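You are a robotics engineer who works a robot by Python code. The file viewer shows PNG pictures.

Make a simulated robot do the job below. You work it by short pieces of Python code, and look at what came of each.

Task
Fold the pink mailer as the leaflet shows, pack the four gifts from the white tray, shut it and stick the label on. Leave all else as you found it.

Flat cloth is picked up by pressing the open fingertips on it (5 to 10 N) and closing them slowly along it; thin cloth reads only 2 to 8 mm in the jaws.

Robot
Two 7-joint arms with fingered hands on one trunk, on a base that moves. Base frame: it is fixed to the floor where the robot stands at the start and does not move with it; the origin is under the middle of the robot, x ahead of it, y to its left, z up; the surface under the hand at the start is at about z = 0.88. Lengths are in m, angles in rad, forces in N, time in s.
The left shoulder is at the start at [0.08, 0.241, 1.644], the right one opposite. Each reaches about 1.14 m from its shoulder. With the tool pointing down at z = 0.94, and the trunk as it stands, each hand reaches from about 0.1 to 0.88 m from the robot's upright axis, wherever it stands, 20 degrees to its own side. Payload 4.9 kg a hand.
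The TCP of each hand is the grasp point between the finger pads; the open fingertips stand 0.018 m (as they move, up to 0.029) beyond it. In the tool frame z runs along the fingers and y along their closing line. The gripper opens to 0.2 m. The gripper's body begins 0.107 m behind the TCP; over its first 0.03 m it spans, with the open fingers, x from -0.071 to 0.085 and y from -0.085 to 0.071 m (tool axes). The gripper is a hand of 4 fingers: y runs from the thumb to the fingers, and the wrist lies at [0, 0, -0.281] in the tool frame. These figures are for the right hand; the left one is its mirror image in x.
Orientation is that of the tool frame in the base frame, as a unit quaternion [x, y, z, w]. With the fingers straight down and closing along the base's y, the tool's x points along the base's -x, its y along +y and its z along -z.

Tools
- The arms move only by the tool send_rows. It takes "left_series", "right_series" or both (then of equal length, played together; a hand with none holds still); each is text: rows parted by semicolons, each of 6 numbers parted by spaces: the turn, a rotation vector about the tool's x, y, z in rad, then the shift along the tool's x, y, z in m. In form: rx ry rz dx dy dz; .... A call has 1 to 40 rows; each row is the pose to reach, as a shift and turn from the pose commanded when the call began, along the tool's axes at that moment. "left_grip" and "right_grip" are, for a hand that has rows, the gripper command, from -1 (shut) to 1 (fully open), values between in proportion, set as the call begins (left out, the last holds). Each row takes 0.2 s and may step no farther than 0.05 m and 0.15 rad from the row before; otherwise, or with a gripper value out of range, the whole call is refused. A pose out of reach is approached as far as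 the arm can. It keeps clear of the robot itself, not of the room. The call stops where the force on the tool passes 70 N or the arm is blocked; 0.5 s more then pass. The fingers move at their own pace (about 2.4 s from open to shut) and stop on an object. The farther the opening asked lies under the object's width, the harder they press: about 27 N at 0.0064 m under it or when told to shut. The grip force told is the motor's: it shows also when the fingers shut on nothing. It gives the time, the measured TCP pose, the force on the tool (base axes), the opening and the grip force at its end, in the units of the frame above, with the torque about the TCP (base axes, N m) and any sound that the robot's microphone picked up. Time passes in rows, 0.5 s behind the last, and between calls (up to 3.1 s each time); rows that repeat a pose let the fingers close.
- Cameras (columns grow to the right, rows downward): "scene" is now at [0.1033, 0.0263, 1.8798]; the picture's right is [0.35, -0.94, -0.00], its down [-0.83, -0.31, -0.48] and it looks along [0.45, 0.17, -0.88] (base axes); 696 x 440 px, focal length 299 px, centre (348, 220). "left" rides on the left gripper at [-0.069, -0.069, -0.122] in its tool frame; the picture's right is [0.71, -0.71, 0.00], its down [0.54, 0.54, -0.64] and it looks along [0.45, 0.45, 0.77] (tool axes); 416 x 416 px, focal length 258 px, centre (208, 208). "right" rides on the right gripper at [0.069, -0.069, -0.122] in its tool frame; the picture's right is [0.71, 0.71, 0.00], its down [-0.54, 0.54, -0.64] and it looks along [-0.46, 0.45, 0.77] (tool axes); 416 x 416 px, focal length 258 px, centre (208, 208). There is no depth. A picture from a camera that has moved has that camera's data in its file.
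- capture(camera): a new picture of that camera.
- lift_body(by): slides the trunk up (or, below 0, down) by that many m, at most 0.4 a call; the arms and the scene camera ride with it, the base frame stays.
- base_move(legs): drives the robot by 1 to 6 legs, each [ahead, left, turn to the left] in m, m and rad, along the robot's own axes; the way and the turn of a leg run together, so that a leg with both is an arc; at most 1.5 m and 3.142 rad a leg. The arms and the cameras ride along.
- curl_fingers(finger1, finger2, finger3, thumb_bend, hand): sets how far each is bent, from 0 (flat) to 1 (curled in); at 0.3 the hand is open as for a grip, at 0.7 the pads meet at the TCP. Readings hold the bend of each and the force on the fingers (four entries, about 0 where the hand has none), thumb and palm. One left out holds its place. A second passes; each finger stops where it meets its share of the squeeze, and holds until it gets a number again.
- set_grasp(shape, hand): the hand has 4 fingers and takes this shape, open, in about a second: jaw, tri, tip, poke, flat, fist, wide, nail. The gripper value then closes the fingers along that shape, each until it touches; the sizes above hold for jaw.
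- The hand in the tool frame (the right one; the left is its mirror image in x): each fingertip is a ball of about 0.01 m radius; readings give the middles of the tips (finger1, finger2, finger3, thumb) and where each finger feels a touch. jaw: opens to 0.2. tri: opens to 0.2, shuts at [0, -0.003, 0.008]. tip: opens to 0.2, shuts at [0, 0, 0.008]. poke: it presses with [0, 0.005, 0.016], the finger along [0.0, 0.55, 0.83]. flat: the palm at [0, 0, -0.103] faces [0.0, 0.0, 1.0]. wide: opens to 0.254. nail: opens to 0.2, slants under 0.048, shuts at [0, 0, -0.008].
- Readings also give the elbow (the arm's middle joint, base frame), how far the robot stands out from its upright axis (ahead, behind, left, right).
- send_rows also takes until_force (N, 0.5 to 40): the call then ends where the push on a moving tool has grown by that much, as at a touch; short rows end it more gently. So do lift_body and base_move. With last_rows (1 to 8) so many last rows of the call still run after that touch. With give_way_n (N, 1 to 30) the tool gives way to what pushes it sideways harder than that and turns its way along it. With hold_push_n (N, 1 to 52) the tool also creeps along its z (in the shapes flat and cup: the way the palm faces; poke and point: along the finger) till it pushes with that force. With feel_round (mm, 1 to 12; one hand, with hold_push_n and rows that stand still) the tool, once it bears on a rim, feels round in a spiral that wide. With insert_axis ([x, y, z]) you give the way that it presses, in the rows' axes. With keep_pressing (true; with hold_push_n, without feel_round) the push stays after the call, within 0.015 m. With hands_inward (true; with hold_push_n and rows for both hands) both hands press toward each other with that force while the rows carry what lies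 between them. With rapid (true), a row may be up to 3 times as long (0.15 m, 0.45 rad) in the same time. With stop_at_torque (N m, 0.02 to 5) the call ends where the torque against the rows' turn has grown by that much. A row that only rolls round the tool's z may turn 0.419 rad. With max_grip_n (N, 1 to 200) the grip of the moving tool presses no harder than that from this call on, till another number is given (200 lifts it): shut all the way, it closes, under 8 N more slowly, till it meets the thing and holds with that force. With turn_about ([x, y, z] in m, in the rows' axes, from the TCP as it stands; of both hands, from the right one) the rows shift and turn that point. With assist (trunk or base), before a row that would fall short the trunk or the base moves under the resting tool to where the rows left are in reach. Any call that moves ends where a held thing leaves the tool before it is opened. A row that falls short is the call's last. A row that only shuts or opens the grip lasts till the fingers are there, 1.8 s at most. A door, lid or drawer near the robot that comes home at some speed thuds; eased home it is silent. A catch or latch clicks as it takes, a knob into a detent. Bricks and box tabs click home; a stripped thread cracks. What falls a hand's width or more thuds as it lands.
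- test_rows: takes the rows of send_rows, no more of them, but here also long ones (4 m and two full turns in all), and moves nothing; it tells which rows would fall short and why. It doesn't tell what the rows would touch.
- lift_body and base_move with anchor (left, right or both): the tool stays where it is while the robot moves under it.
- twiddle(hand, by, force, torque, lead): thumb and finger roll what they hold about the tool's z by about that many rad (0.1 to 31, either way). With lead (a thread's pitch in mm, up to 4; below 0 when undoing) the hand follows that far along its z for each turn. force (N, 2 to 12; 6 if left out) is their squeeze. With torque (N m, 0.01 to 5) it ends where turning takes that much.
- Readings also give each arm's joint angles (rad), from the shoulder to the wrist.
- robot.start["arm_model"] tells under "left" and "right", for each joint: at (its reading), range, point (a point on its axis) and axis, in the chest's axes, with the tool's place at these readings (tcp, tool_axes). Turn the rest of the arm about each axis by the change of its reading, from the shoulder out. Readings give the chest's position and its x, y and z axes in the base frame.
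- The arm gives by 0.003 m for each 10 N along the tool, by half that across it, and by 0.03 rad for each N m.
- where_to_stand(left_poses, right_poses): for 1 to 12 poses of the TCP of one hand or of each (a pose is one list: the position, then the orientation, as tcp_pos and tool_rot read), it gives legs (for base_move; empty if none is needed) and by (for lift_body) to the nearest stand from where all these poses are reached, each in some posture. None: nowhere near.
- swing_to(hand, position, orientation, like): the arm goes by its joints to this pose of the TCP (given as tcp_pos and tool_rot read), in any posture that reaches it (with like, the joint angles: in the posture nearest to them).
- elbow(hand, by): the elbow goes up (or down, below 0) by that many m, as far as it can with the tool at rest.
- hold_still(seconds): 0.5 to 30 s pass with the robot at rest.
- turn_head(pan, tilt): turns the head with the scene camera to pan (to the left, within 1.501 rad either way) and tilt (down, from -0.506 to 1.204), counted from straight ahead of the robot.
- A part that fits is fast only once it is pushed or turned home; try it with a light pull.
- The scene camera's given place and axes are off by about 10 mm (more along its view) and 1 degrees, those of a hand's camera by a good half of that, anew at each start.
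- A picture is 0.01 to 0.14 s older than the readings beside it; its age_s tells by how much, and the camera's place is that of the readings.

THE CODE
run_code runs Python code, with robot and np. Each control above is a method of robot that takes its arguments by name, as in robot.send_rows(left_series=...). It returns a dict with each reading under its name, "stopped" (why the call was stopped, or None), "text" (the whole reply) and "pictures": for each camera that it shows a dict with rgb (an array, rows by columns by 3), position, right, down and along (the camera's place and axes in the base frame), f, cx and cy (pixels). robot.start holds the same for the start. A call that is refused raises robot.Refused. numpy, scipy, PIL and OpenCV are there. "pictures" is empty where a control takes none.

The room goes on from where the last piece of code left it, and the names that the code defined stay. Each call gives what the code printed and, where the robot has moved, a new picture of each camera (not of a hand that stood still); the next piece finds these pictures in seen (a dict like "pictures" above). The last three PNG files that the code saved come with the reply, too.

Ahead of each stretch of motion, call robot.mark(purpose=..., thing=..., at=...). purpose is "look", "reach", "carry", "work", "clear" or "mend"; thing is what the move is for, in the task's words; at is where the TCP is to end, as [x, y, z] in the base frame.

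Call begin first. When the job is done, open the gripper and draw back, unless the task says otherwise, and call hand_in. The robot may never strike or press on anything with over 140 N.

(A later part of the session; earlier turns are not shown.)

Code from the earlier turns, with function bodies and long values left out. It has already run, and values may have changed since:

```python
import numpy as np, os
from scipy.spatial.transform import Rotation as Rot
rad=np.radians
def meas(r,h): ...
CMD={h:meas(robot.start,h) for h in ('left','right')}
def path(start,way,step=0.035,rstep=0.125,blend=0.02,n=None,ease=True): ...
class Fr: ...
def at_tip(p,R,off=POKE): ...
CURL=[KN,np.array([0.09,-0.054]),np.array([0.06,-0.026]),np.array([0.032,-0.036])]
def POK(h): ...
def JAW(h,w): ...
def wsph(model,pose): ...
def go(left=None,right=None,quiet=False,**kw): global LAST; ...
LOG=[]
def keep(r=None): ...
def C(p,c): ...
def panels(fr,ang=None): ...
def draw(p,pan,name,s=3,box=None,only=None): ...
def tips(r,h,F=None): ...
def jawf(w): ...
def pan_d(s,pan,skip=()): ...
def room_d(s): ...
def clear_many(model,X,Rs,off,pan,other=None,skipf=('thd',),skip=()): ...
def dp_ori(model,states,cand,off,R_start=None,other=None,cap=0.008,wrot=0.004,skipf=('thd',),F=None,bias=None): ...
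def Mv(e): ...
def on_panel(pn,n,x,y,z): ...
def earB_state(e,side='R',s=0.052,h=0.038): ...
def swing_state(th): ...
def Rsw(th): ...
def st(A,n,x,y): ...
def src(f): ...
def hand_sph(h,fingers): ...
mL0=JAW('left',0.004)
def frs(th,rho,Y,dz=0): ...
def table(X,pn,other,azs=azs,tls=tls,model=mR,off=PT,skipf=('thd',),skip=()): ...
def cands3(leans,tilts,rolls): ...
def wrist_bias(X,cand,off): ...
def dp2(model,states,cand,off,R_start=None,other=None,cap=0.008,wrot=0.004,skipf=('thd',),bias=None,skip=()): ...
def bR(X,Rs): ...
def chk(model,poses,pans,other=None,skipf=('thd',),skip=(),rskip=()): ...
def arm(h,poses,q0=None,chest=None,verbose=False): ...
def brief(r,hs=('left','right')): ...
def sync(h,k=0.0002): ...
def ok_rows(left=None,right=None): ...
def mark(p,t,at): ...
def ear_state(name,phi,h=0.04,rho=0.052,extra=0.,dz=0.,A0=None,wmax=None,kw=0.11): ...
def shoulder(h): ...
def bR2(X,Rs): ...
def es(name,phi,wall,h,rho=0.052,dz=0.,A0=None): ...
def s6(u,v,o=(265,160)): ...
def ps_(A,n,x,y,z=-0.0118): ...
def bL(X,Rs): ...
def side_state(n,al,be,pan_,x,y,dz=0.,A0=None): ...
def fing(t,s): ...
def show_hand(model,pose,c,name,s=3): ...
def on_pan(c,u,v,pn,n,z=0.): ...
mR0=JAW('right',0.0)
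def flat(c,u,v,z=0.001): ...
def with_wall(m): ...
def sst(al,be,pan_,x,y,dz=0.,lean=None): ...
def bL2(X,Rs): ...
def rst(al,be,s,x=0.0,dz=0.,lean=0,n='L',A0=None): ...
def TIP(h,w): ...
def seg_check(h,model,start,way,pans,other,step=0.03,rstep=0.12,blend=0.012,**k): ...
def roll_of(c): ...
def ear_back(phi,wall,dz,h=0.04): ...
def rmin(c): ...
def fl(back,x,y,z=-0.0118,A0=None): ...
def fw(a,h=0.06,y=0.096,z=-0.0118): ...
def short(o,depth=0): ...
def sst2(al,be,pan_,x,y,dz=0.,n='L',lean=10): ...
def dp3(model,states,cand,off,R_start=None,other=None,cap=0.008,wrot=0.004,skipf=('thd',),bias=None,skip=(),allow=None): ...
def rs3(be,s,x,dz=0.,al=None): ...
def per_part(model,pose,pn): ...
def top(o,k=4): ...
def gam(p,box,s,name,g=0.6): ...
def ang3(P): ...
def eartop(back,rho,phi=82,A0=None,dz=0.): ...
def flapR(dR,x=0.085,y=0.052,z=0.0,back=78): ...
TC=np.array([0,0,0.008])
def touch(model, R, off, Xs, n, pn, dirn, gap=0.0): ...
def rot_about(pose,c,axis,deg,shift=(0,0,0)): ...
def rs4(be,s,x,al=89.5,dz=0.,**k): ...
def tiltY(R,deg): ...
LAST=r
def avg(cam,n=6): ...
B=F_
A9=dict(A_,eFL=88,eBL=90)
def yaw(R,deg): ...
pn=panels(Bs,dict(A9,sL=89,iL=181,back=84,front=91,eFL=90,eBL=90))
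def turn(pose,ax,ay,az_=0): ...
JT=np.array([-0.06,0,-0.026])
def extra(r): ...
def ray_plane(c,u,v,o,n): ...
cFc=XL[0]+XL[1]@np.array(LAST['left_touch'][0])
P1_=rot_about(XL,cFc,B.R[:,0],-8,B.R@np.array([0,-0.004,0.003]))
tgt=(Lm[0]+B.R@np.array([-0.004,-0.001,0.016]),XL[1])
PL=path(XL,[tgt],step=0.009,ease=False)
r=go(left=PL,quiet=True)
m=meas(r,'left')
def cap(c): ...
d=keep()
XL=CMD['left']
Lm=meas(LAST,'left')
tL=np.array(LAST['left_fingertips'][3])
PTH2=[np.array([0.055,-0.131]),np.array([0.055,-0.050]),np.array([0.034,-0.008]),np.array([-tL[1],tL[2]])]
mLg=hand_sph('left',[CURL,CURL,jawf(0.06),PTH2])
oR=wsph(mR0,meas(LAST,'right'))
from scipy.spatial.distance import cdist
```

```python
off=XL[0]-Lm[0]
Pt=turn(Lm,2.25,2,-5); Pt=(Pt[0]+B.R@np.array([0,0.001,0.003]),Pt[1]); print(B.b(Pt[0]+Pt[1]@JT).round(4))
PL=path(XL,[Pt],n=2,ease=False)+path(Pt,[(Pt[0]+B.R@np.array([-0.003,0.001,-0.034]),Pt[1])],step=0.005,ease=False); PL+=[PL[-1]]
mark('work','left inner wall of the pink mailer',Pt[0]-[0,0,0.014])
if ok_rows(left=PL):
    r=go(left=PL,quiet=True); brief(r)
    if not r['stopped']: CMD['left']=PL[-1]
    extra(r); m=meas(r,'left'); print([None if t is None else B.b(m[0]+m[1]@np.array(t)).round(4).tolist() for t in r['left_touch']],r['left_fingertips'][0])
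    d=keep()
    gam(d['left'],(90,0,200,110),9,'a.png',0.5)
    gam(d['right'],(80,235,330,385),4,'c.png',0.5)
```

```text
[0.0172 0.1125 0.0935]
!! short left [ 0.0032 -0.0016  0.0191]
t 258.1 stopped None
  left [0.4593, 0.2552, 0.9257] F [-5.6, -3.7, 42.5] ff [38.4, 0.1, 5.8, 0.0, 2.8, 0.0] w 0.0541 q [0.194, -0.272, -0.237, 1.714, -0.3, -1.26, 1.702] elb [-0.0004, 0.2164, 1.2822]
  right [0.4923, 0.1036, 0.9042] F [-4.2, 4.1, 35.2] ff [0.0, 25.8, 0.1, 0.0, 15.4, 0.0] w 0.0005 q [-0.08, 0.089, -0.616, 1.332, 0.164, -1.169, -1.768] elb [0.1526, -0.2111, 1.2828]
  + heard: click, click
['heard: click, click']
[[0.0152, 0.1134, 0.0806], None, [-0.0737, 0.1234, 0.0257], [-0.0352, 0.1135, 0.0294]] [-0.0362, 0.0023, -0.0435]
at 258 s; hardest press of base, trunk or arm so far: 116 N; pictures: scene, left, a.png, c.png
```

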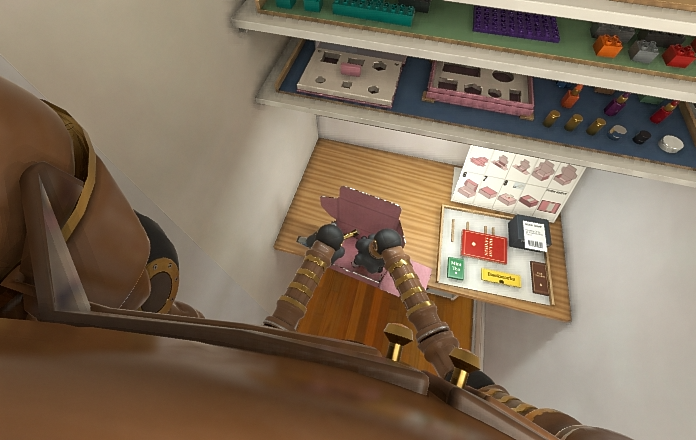

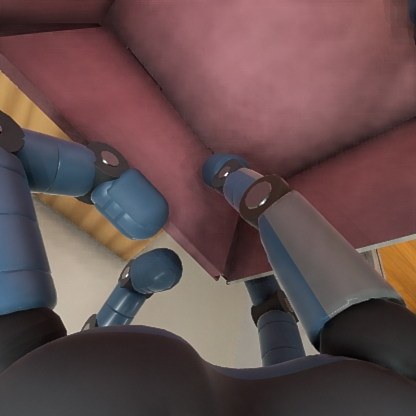

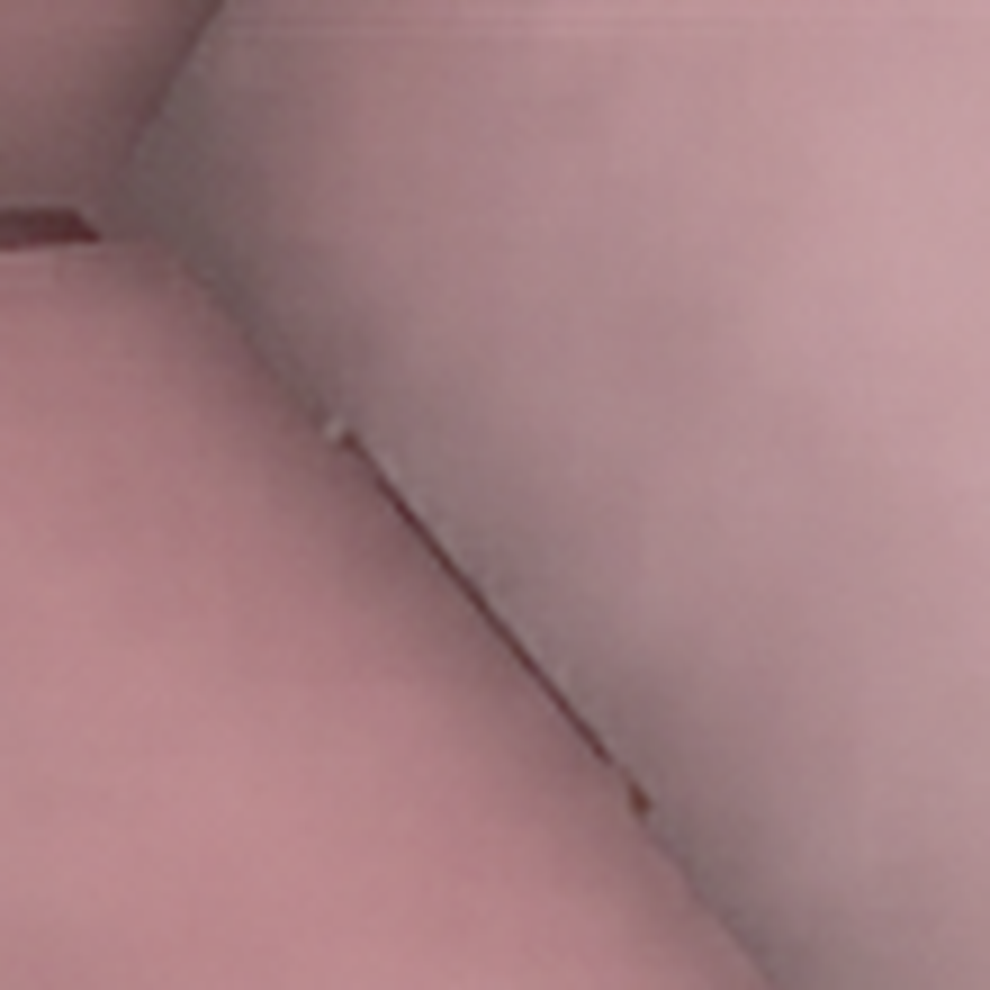

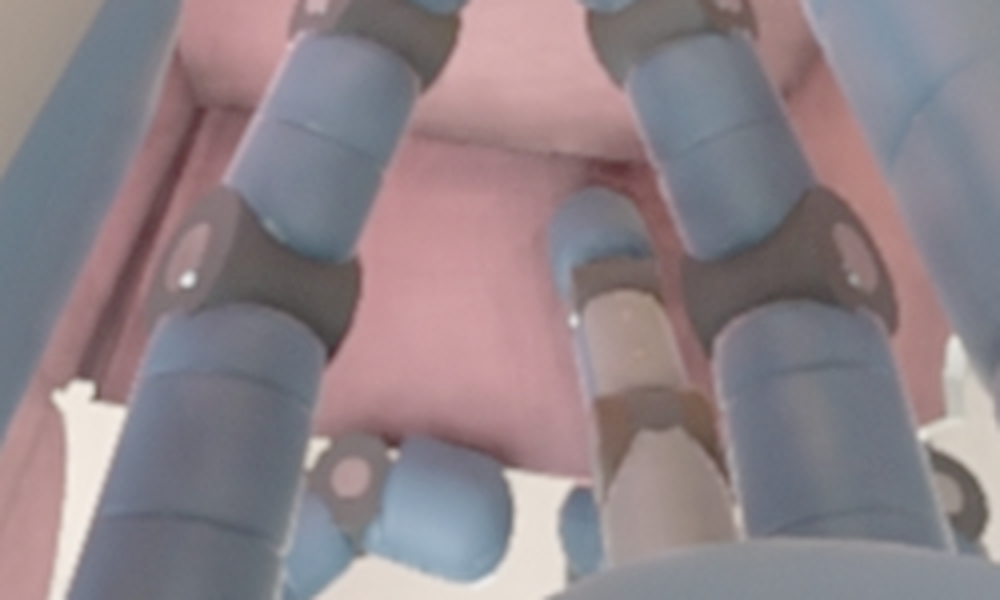

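```python
B=Fr(B.w(0,0.002,0),B.deg)
A10=dict(A9,sL=90,iL=180,eFL=90,eBL=90,front=85.5,back=84.5,dR=52,eFR=81,eBR=81)
pn=panels(B,A10)
XL=CMD['left']; Lm=meas(LAST,'left'); tL=np.array(LAST['left_fingertips'][3]); cT=Lm[0]+Lm[1]@tL; print(B.b(cT).round(4))
Rl=Lm[1]
def ori_of(R):
    z=B.R.T@R[:,2]; t=np.degrees(np.arccos(-z[2])); l=np.degrees(np.arctan2(z[1],z[0]))
    az=min(np.arange(-180,180,0.5),key=lambda a:np.linalg.norm(B.o(a,t,l)-R)); return (az,round(t,1),round(l,1))
print(ori_of(Rl),ori_of(CMD['right'][1]))
wl=[at_tip(B.b(cT)*0+cT+B.R@np.array([-0.003,-0.003,0.014]),yaw(Rl,-5),tL),at_tip(B.w(-0.04,0.098,0.10),yaw(Rl,-5),tL),at_tip(B.w(-0.035,0.09,0.135),B.o(40,14,-20),tL)]
for i,c in enumerate(seg_check('left',mLg,Lm,wl,[pn]*3,oR,skipf=('thd','f3d','f1m','f1d'))): print(i,c)
Rm=meas(LAST,'right')
wr=[at_tip(B.w(0,-0.038,0.05),B.o(138,14,60),TC),at_tip(B.w(-0.012,-0.055,0.105),B.o(130,20,45),TC),at_tip(B.w(-0.035,-0.095,0.14),B.o(100,28,30),TC)]
oL=np.concatenate([wsph(mLg,p_) for p_ in wl])
for i,c in enumerate(seg_check('right',mR0,Rm,wr,[pn]*3,oL,skipf=(),skip=('base',))): print(i,c)
mRp=POK('right'); print(chk(mRp,[wr[-1]],pn,wsph(mL0,wl[-1]),skipf=()),chk(mL0,[wl[-1]],pn,skipf=()))
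```

```text
[-0.0348  0.1035  0.0287]
(np.float64(93.0), np.float64(17.2), np.float64(47.3)) (np.float64(139.0), np.float64(14.0), np.float64(61.2))
0 {'pan': (0.0031, 'front', 'f3m', 0), 'room': {'table': (0.024, 'thd', 0)}, 'other': 0.001}
1 {'pan': (0.0033, 'front', 'f3m', 2), 'room': {'table': (0.039, 'thd', 0)}, 'other': 0.002}
2 {'pan': (0.033, 'front', 'f3m', 0), 'room': {}, 'other': 0.022}
0 {'pan': (0.0237, 'eFR', 'f1p', 0), 'room': {'table': (0.009, 'f1d', 0)}, 'other': -0.004}
1 {'pan': (0.0268, 'dR', 'kn', 0), 'room': {}, 'other': 0.003}
2 {'pan': (0.0403, 'front', 'f1m', 2), 'room': {}, 'other': 0.024}
{'pan': (0.0458, 'dR', 'f3p', 0), 'room': {}, 'other': 0.042} {'pan': (0.0478, 'rL', 'f3d', 0), 'room': {}}
at 258 s; hardest press of base, trunk or arm so far: 116 N; pictures: none, as the robot has not moved
```

```python
def rx(R,deg): return Rot.from_rotvec(B.R[:,0]*rad(deg)).as_matrix()@R
wl=[at_tip(cT+B.R@np.array([-0.003,-0.004,0.014]),rx(yaw(Rl,-4),-4),tL),at_tip(B.w(-0.04,0.097,0.10),rx(yaw(Rl,-5),-17),tL),at_tip(B.w(-0.035,0.09,0.135),B.o(50,14,-40),tL)]
wr=[at_tip(B.w(0,-0.040,0.05),B.o(138,17,62),TC),at_tip(B.w(-0.012,-0.058,0.105),B.o(130,22,48),TC),at_tip(B.w(-0.035,-0.095,0.14),B.o(100,28,30),TC)]
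PL=path(XL,wl,step=0.025,blend=0.012)
PR=[CMD['right']]*5+path(CMD['right'],wr,step=0.03,blend=0.015)
n=max(len(PL),len(PR)); PLx=PL+[PL[-1]]*(n-len(PL)); PRx=PR+[PR[-1]]*(n-len(PR))
print([round(float((lambda a,b:(cdist(a[:,:3],b[:,:3])-b[:,3]-a[:,3:4]).min())(wsph(mLg,a_),wsph(mR0,b_))),3) for a_,b_ in zip(PLx,PRx)])
print(chk(mLg,PL[2:],pn,skipf=('thd','f3d')),chk(mR0,PR[7:],pn,skipf=()))
a1=arm('left',PL); a2=arm('right',PR); print(n,a1,a2)
if a1['margin'][0]>0.3 and a2['margin'][0]>0.3 and ok_rows(left=PL,right=PR):
    mark('clear','pink mailer',PL[-1][0])
    r=go(left=PL,right=PR,quiet=True); brief(r)
    d=keep()
    draw(C(d['scene'],'scene'),pn,'a.png',s=6,box=(265,160,445,325))
    draw(C(d['left'],'left'),pn,'b.png',s=2)
    draw(C(d['right'],'right'),pn,'c.png',s=2)
```

```text
[0.012, 0.02, 0.045, 0.055, 0.056, 0.059, 0.057, 0.048, 0.046, 0.052, 0.057, 0.062, 0.07, 0.073]
{'pan': (0.0076, 'front', 'f3m', 0), 'room': {}} {'pan': (0.0232, 'dR', 'kn', 0), 'room': {}}
14 {'margin': (0.45, 6, 9), 'err': np.float64(0.0), 'wall': np.float64(0.104), 'furn': np.float64(0.17), 'q': array([ 0.15, -0.24, -0.01,  1.96,  0.18, -1.56,  0.73])} {'margin': (0.67, 4, 13), 'err': np.float64(0.0), 'wall': np.float64(0.353), 'furn': np.float64(0.219), 'q': array([ 0.06, -0.29, -0.57,  1.89, -0.14, -1.16, -1.26])}
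t 259.4 stopped stopped in row 5 (left hand): the held thing left the tool; the commanded pose is now the measured one
  left [0.4543, 0.2554, 0.9855] F [-5.8, 1.0, 16.6] ff [0.0, 0.0, 26.0, 0.1, 0.1, 0.1] w 0.048 q [0.239, -0.316, -0.117, 1.918, 0.023, -1.4, 1.41] elb [-0.0185, 0.2143, 1.2841]
  right [0.4941, 0.1035, 0.9045] F [-2.8, -0.1, 6.4] ff [0.0, 6.2, 0.0, 0.0, 0.1, 0.0] w 0.0018 q [-0.08, 0.089, -0.614, 1.342, 0.166, -1.187, -1.768] elb [0.1526, -0.2111, 1.2828]
at 259 s; hardest press of base, trunk or arm so far: 116 N; pictures: scene, left, a.png, b.png, c.png
```

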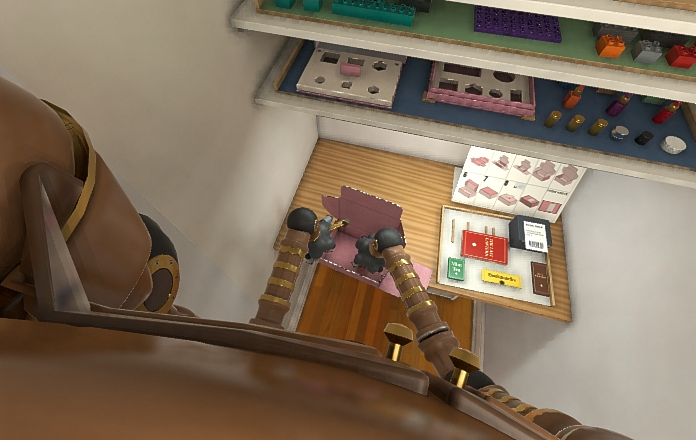

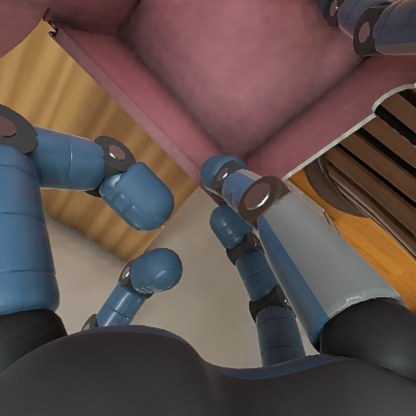

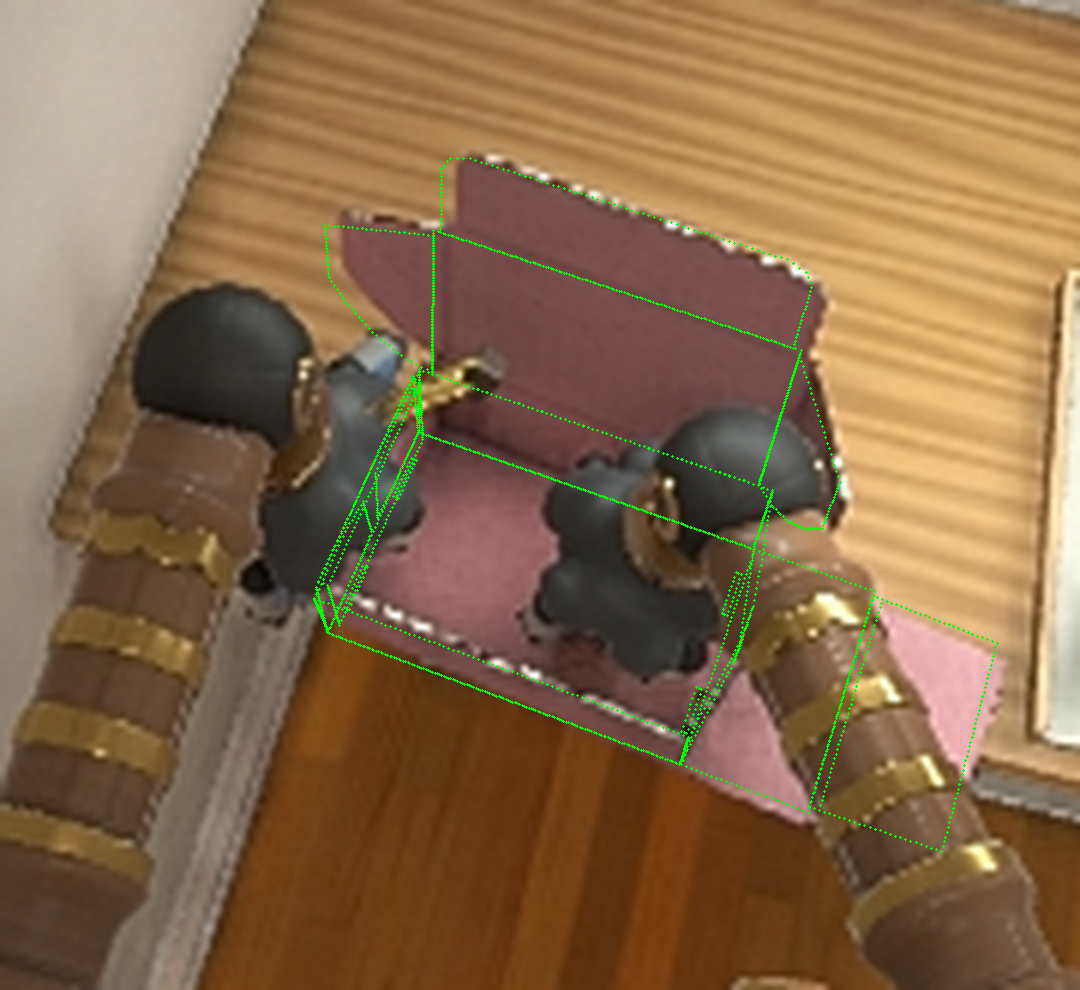

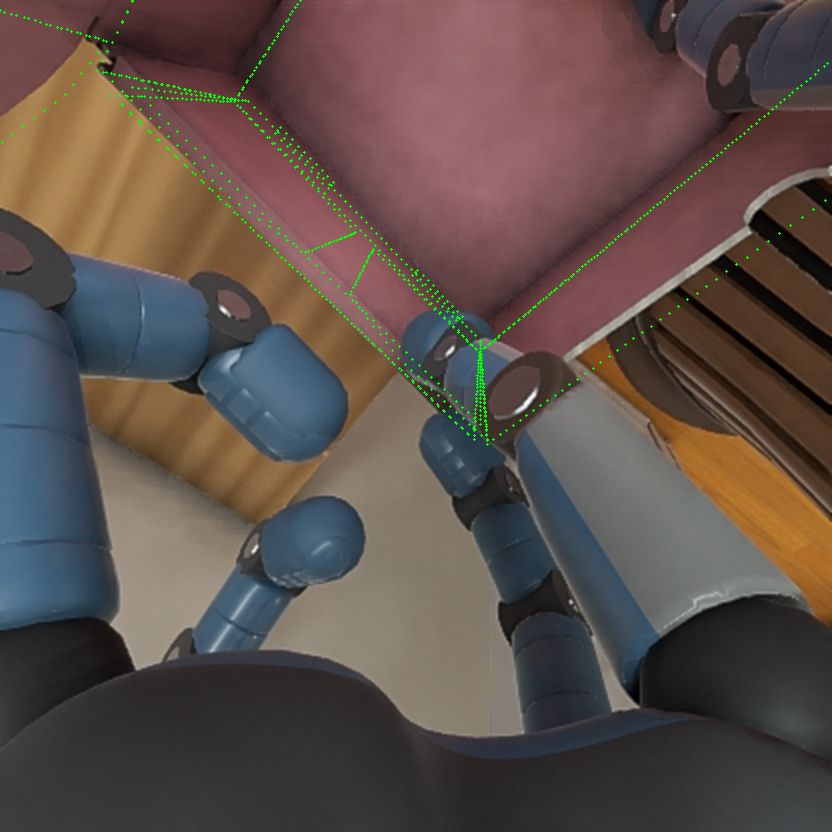

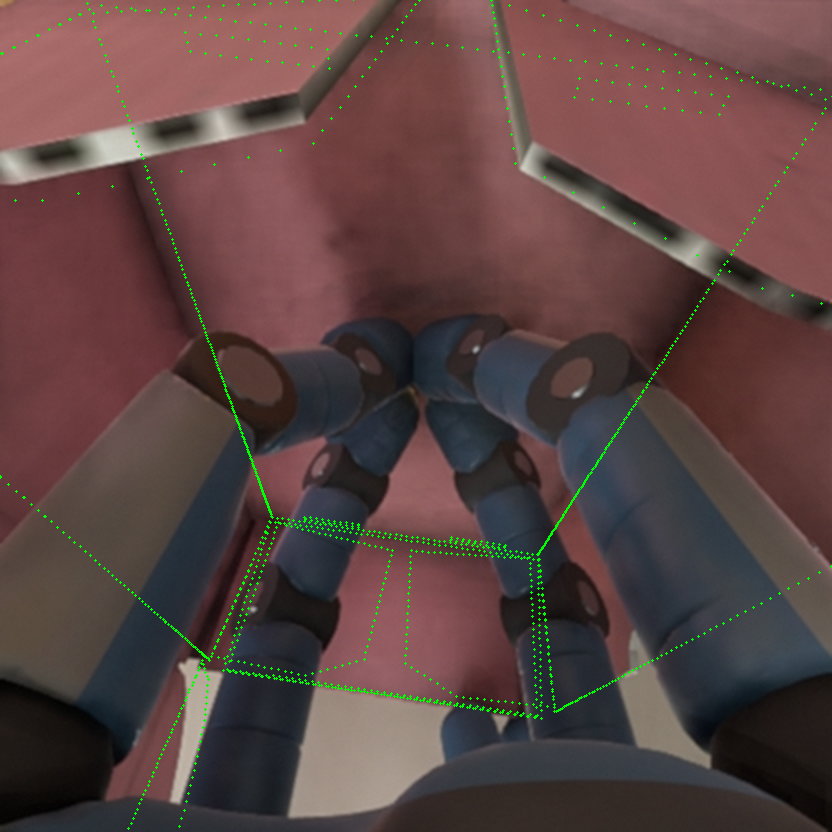

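```python
sync('left',k=0.0002); sync('right')
XL=CMD['left']; print(tips(LAST,'left',B).round(3))
PL=path(XL,[(XL[0]+B.R@np.array([-0.002,0,0.025]),XL[1]),wl[2]],step=0.025,blend=0.01)
PR=[CMD['right']]+path(CMD['right'],wr,step=0.03,blend=0.015)
if ok_rows(left=PL,right=PR):
    mark('clear','pink mailer',PL[-1][0])
    r=go(left=PL,right=PR,quiet=True); brief(r)
    d=keep()
    draw(C(d['scene'],'scene'),pn,'a.png',s=6,box=(265,160,445,325))
    draw(C(d['left'],'left'),pn,'b.png',s=2)
    draw(C(d['right'],'right'),pn,'c.png',s=2)
```

```text
[[-0.018  0.114  0.15 ]
 [-0.05   0.149  0.141]
 [-0.068  0.122  0.09 ]
 [-0.041  0.101  0.092]]
t 262.7 stopped None
  left [0.4654, 0.2444, 1.0252] F [-0.1, 0.6, 0.5] ff [0.0, 0.0, 0.0, 0.0, 0.0, 0.0] w 0.048 q [0.133, -0.278, 0.005, 1.986, 0.183, -1.531, 0.731] elb [-0.0028, 0.2305, 1.2835]
  right [0.4548, 0.0431, 1.0283] F [0.3, -0.1, -0.1] ff [0.0, 0.0, 0.0, 0.0, 0.1, 0.0] w 0.0019 q [0.042, -0.328, -0.546, 1.92, -0.15, -1.145, -1.267] elb [-0.0274, -0.212, 1.2898]
at 263 s; hardest press of base, trunk or arm so far: 116 N; pictures: scene, right, left, a.png, b.png, c.png
```

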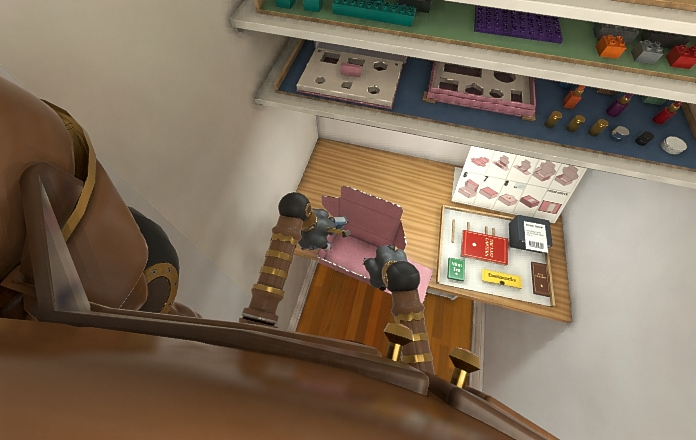

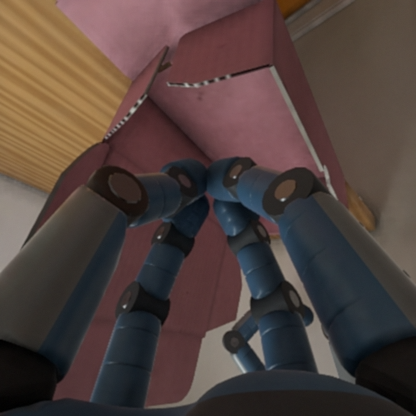

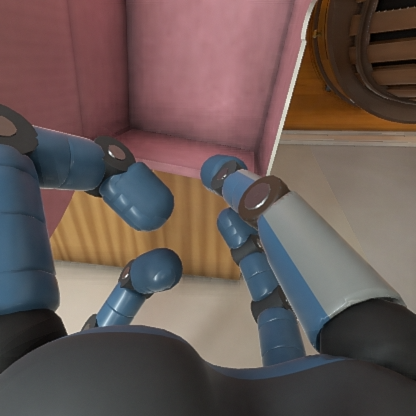

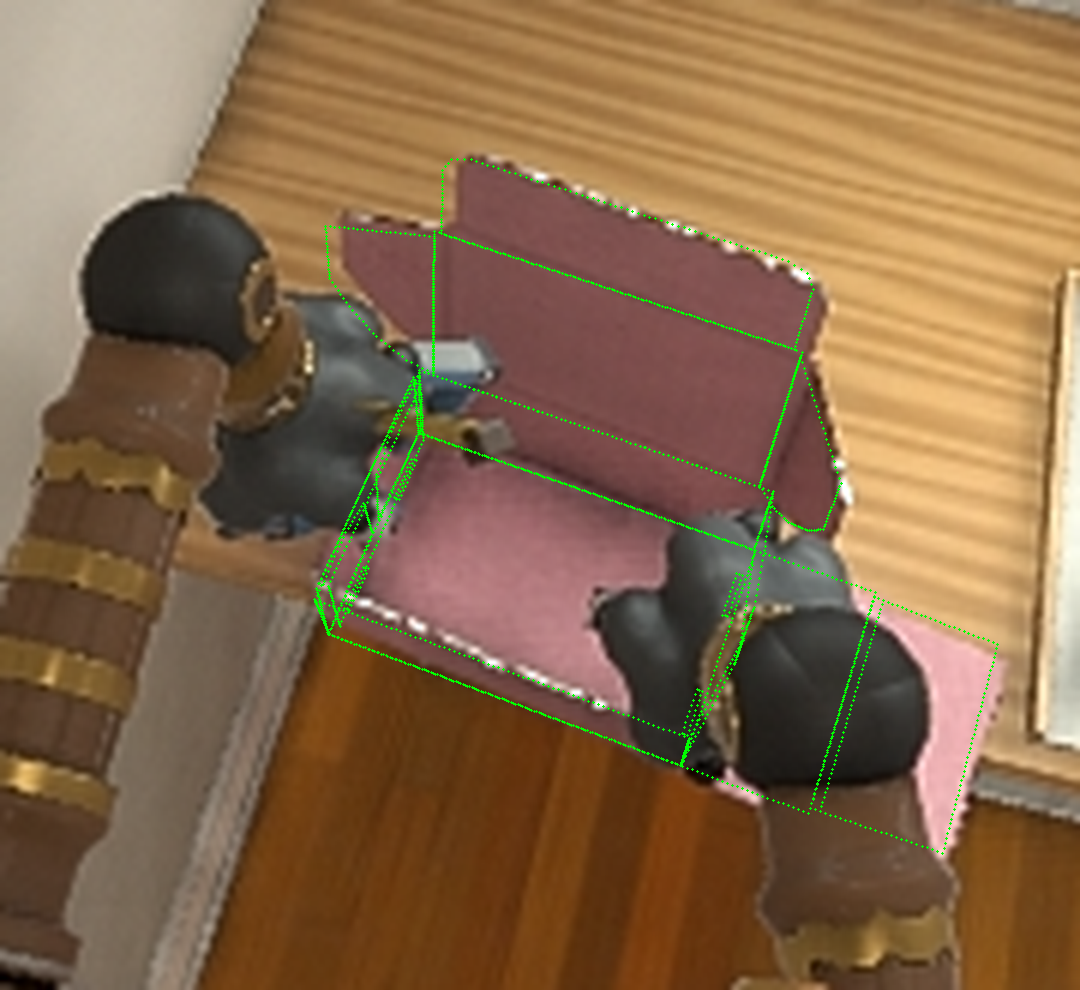

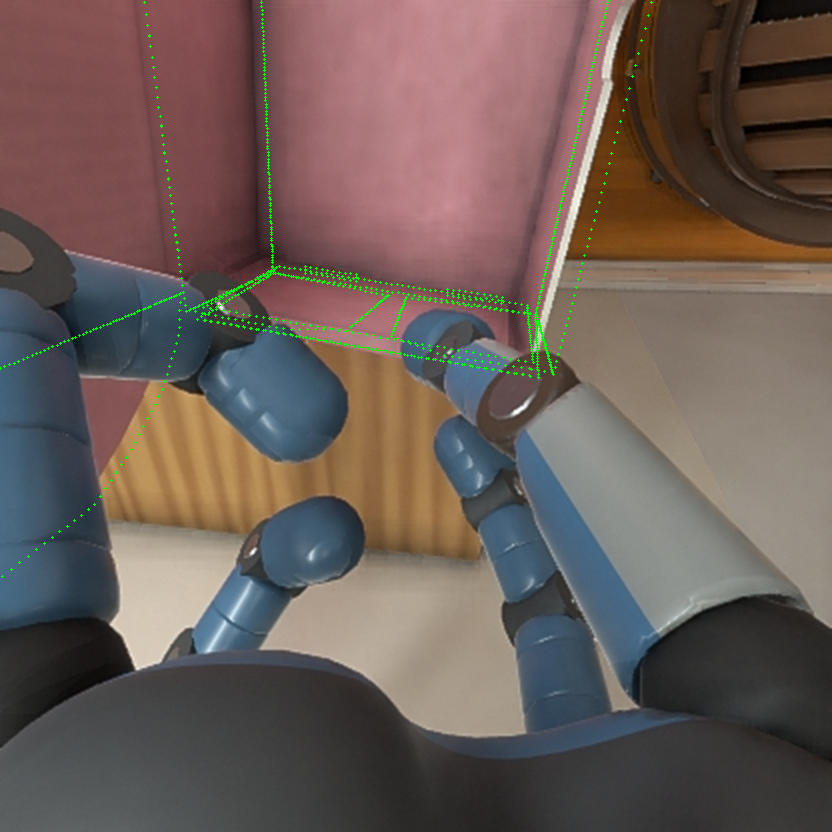

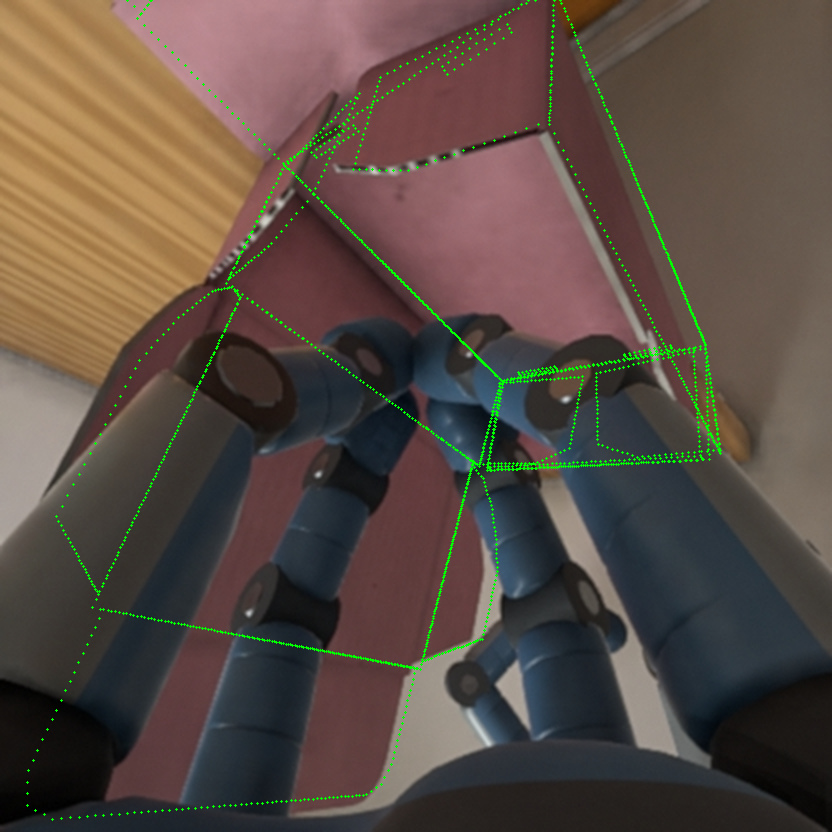

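```python
d=LOG[-1]
pn=panels(B,A10)
draw(C(d['scene'],'scene'),pn,'a.png',s=6,box=(265,160,445,325))
draw(C(d['left'],'left'),pn,'b.png',s=2)
draw(C(d['right'],'right'),pn,'c.png',s=2)
print(list(pn.keys()))
```

```text
['base', 'front', 'back', 'lid', 'tuck', 'eFL', 'eBL', 'dL', 'sL', 'rL', 'iL', 'slotL0', 'slotL1', 'eFR', 'eBR', 'dR', 'sR', 'rR', 'iR', 'slotR0', 'slotR1']
at 263 s; hardest press of base, trunk or arm so far: 116 N; pictures: a.png, b.png, c.png
```

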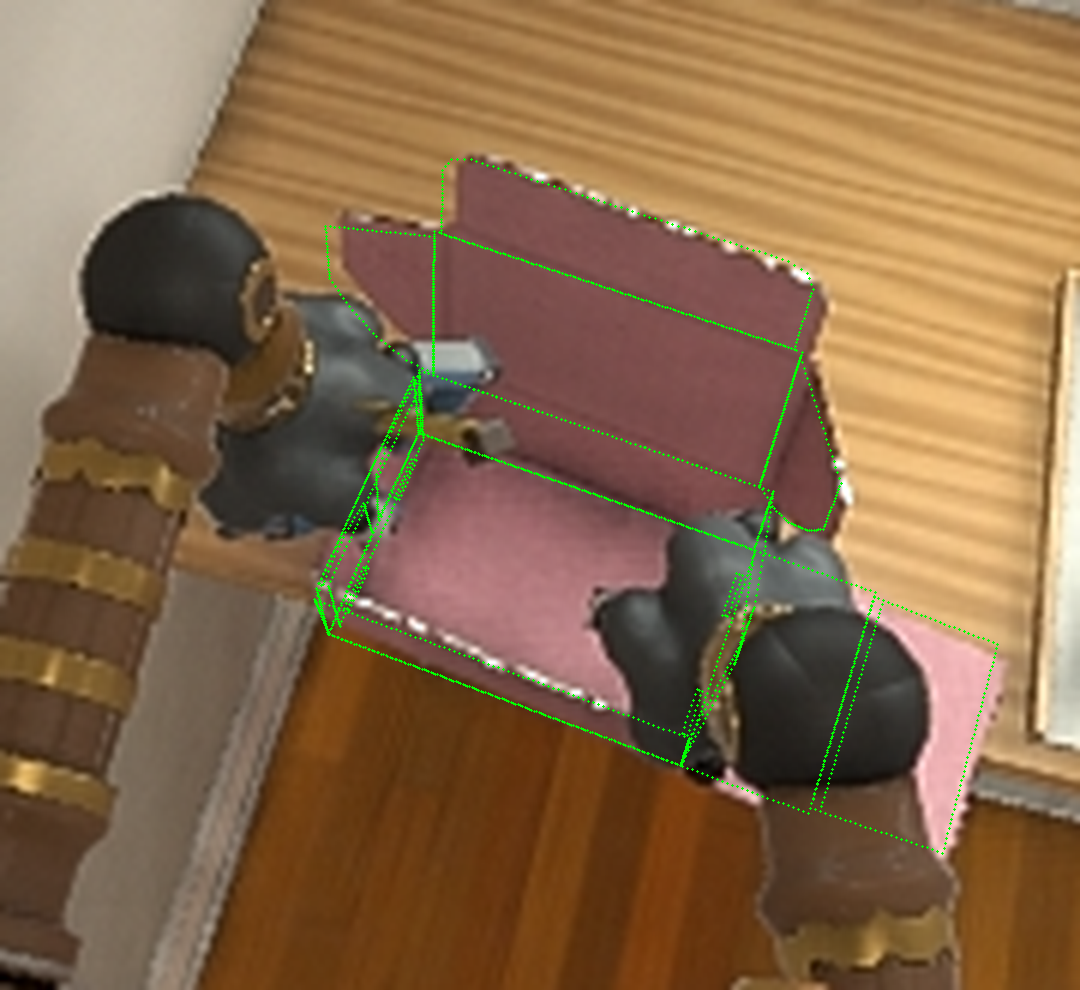

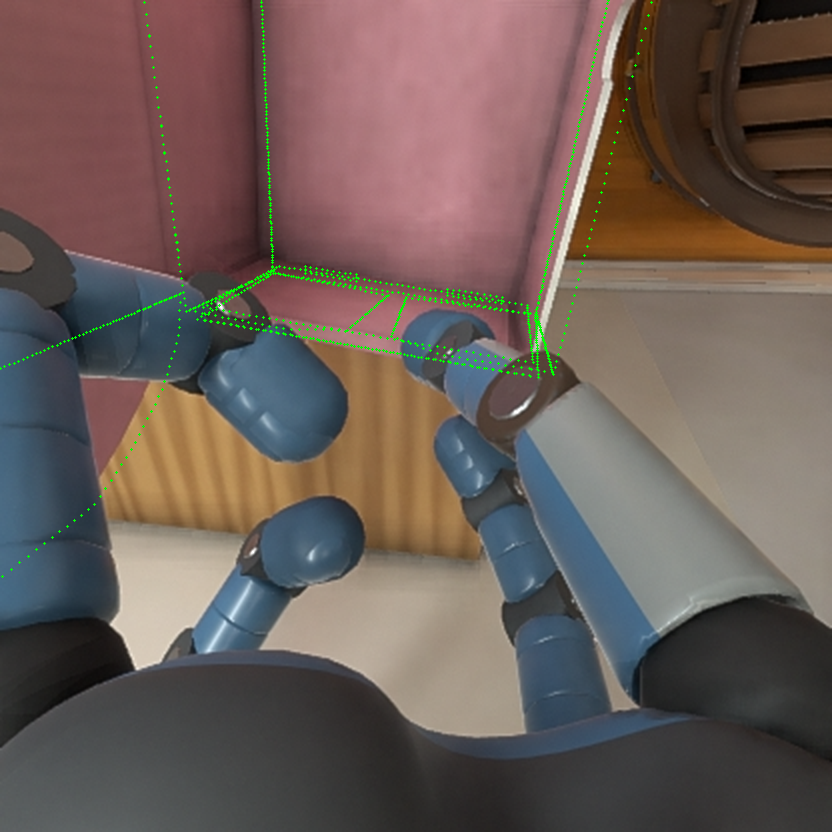

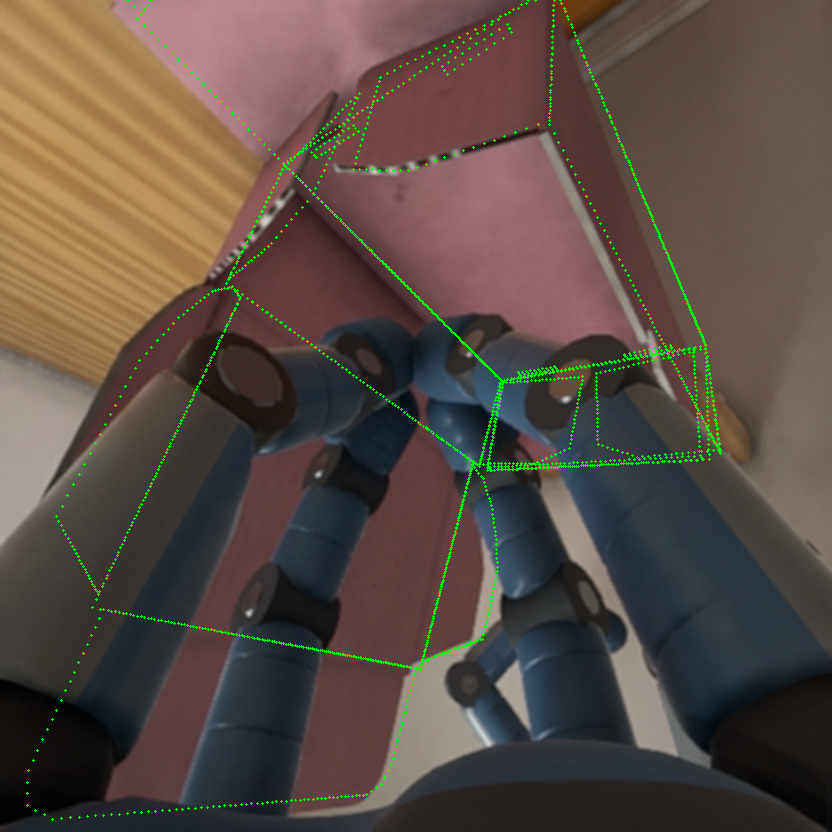

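```python
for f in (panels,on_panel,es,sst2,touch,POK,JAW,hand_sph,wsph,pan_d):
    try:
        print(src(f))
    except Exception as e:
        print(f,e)
gam(d['scene'],(265,160,445,325),6,'a.png',0.7)
gam(d['left'],(0,0,416,250),3,'b.png',0.7)
gam(d['right'],(0,0,416,250),3,'c.png',0.7)
```

```text
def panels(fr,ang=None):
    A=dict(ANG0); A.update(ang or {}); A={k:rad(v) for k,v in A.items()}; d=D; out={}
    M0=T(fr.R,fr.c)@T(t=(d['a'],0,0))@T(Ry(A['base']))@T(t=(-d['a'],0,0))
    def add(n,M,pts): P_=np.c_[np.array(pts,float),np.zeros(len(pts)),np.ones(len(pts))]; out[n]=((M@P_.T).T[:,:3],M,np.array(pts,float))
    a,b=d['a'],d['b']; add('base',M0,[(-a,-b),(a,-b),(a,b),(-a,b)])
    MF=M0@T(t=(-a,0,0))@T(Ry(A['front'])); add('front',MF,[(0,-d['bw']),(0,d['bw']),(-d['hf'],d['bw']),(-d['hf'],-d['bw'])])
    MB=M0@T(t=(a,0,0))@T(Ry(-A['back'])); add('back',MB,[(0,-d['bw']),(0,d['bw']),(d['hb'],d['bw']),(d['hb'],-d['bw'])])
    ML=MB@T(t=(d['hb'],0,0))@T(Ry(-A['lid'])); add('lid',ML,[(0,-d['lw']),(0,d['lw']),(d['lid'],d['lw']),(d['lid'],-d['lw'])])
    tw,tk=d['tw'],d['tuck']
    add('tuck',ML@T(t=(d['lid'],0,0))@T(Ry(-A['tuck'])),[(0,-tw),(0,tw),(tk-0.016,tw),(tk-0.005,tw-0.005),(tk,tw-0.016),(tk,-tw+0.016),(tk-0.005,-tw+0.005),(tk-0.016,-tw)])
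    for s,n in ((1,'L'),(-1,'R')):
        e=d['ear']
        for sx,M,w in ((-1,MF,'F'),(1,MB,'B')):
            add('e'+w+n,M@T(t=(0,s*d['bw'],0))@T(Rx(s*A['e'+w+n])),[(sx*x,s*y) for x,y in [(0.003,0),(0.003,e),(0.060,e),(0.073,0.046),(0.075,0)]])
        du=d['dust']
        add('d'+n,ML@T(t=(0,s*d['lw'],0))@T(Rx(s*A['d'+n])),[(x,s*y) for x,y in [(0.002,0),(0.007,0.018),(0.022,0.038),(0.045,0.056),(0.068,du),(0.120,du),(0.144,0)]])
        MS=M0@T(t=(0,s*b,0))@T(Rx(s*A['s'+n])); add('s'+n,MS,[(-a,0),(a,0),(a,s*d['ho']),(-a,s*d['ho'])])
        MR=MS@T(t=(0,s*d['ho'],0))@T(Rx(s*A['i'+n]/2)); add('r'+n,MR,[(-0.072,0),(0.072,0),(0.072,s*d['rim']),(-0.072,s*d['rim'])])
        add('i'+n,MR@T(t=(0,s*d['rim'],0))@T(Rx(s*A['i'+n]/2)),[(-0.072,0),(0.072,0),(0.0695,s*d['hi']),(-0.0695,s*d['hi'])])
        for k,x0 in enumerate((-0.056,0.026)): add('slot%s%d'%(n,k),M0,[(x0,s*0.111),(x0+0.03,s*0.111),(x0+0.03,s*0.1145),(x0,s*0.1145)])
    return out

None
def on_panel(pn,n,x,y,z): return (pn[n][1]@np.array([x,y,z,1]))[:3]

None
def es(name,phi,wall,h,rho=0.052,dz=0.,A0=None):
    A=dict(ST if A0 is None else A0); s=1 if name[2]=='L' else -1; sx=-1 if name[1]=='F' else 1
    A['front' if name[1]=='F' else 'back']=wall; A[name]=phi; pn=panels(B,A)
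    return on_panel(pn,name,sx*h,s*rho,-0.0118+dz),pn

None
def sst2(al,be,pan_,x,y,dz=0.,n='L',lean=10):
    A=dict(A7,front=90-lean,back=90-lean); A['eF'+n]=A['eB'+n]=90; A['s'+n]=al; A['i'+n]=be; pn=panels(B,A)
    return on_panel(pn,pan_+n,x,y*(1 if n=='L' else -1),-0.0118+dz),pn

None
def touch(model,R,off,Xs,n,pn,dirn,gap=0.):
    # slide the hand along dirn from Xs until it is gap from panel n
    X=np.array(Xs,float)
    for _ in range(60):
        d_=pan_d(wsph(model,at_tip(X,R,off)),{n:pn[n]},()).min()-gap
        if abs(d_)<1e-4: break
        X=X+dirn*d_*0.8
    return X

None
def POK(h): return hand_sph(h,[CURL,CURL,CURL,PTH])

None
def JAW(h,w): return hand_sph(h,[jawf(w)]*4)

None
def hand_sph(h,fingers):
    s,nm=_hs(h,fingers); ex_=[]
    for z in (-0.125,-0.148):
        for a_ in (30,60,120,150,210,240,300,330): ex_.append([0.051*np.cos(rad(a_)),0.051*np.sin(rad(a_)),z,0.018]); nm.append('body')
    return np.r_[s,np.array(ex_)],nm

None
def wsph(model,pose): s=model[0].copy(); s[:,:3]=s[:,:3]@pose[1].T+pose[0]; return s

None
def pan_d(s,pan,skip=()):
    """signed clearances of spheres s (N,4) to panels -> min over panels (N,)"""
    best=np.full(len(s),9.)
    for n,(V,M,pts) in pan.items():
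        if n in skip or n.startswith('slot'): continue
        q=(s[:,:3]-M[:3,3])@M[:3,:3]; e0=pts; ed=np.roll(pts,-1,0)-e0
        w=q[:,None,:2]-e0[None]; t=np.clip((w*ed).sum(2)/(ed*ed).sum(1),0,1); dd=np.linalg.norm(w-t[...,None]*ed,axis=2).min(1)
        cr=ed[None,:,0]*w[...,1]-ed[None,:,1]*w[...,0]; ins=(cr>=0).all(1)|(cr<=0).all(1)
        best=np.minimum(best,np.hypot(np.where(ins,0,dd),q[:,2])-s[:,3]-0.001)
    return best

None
at 263 s; hardest press of base, trunk or arm so far: 116 N; pictures: a.png, b.png, c.png
```

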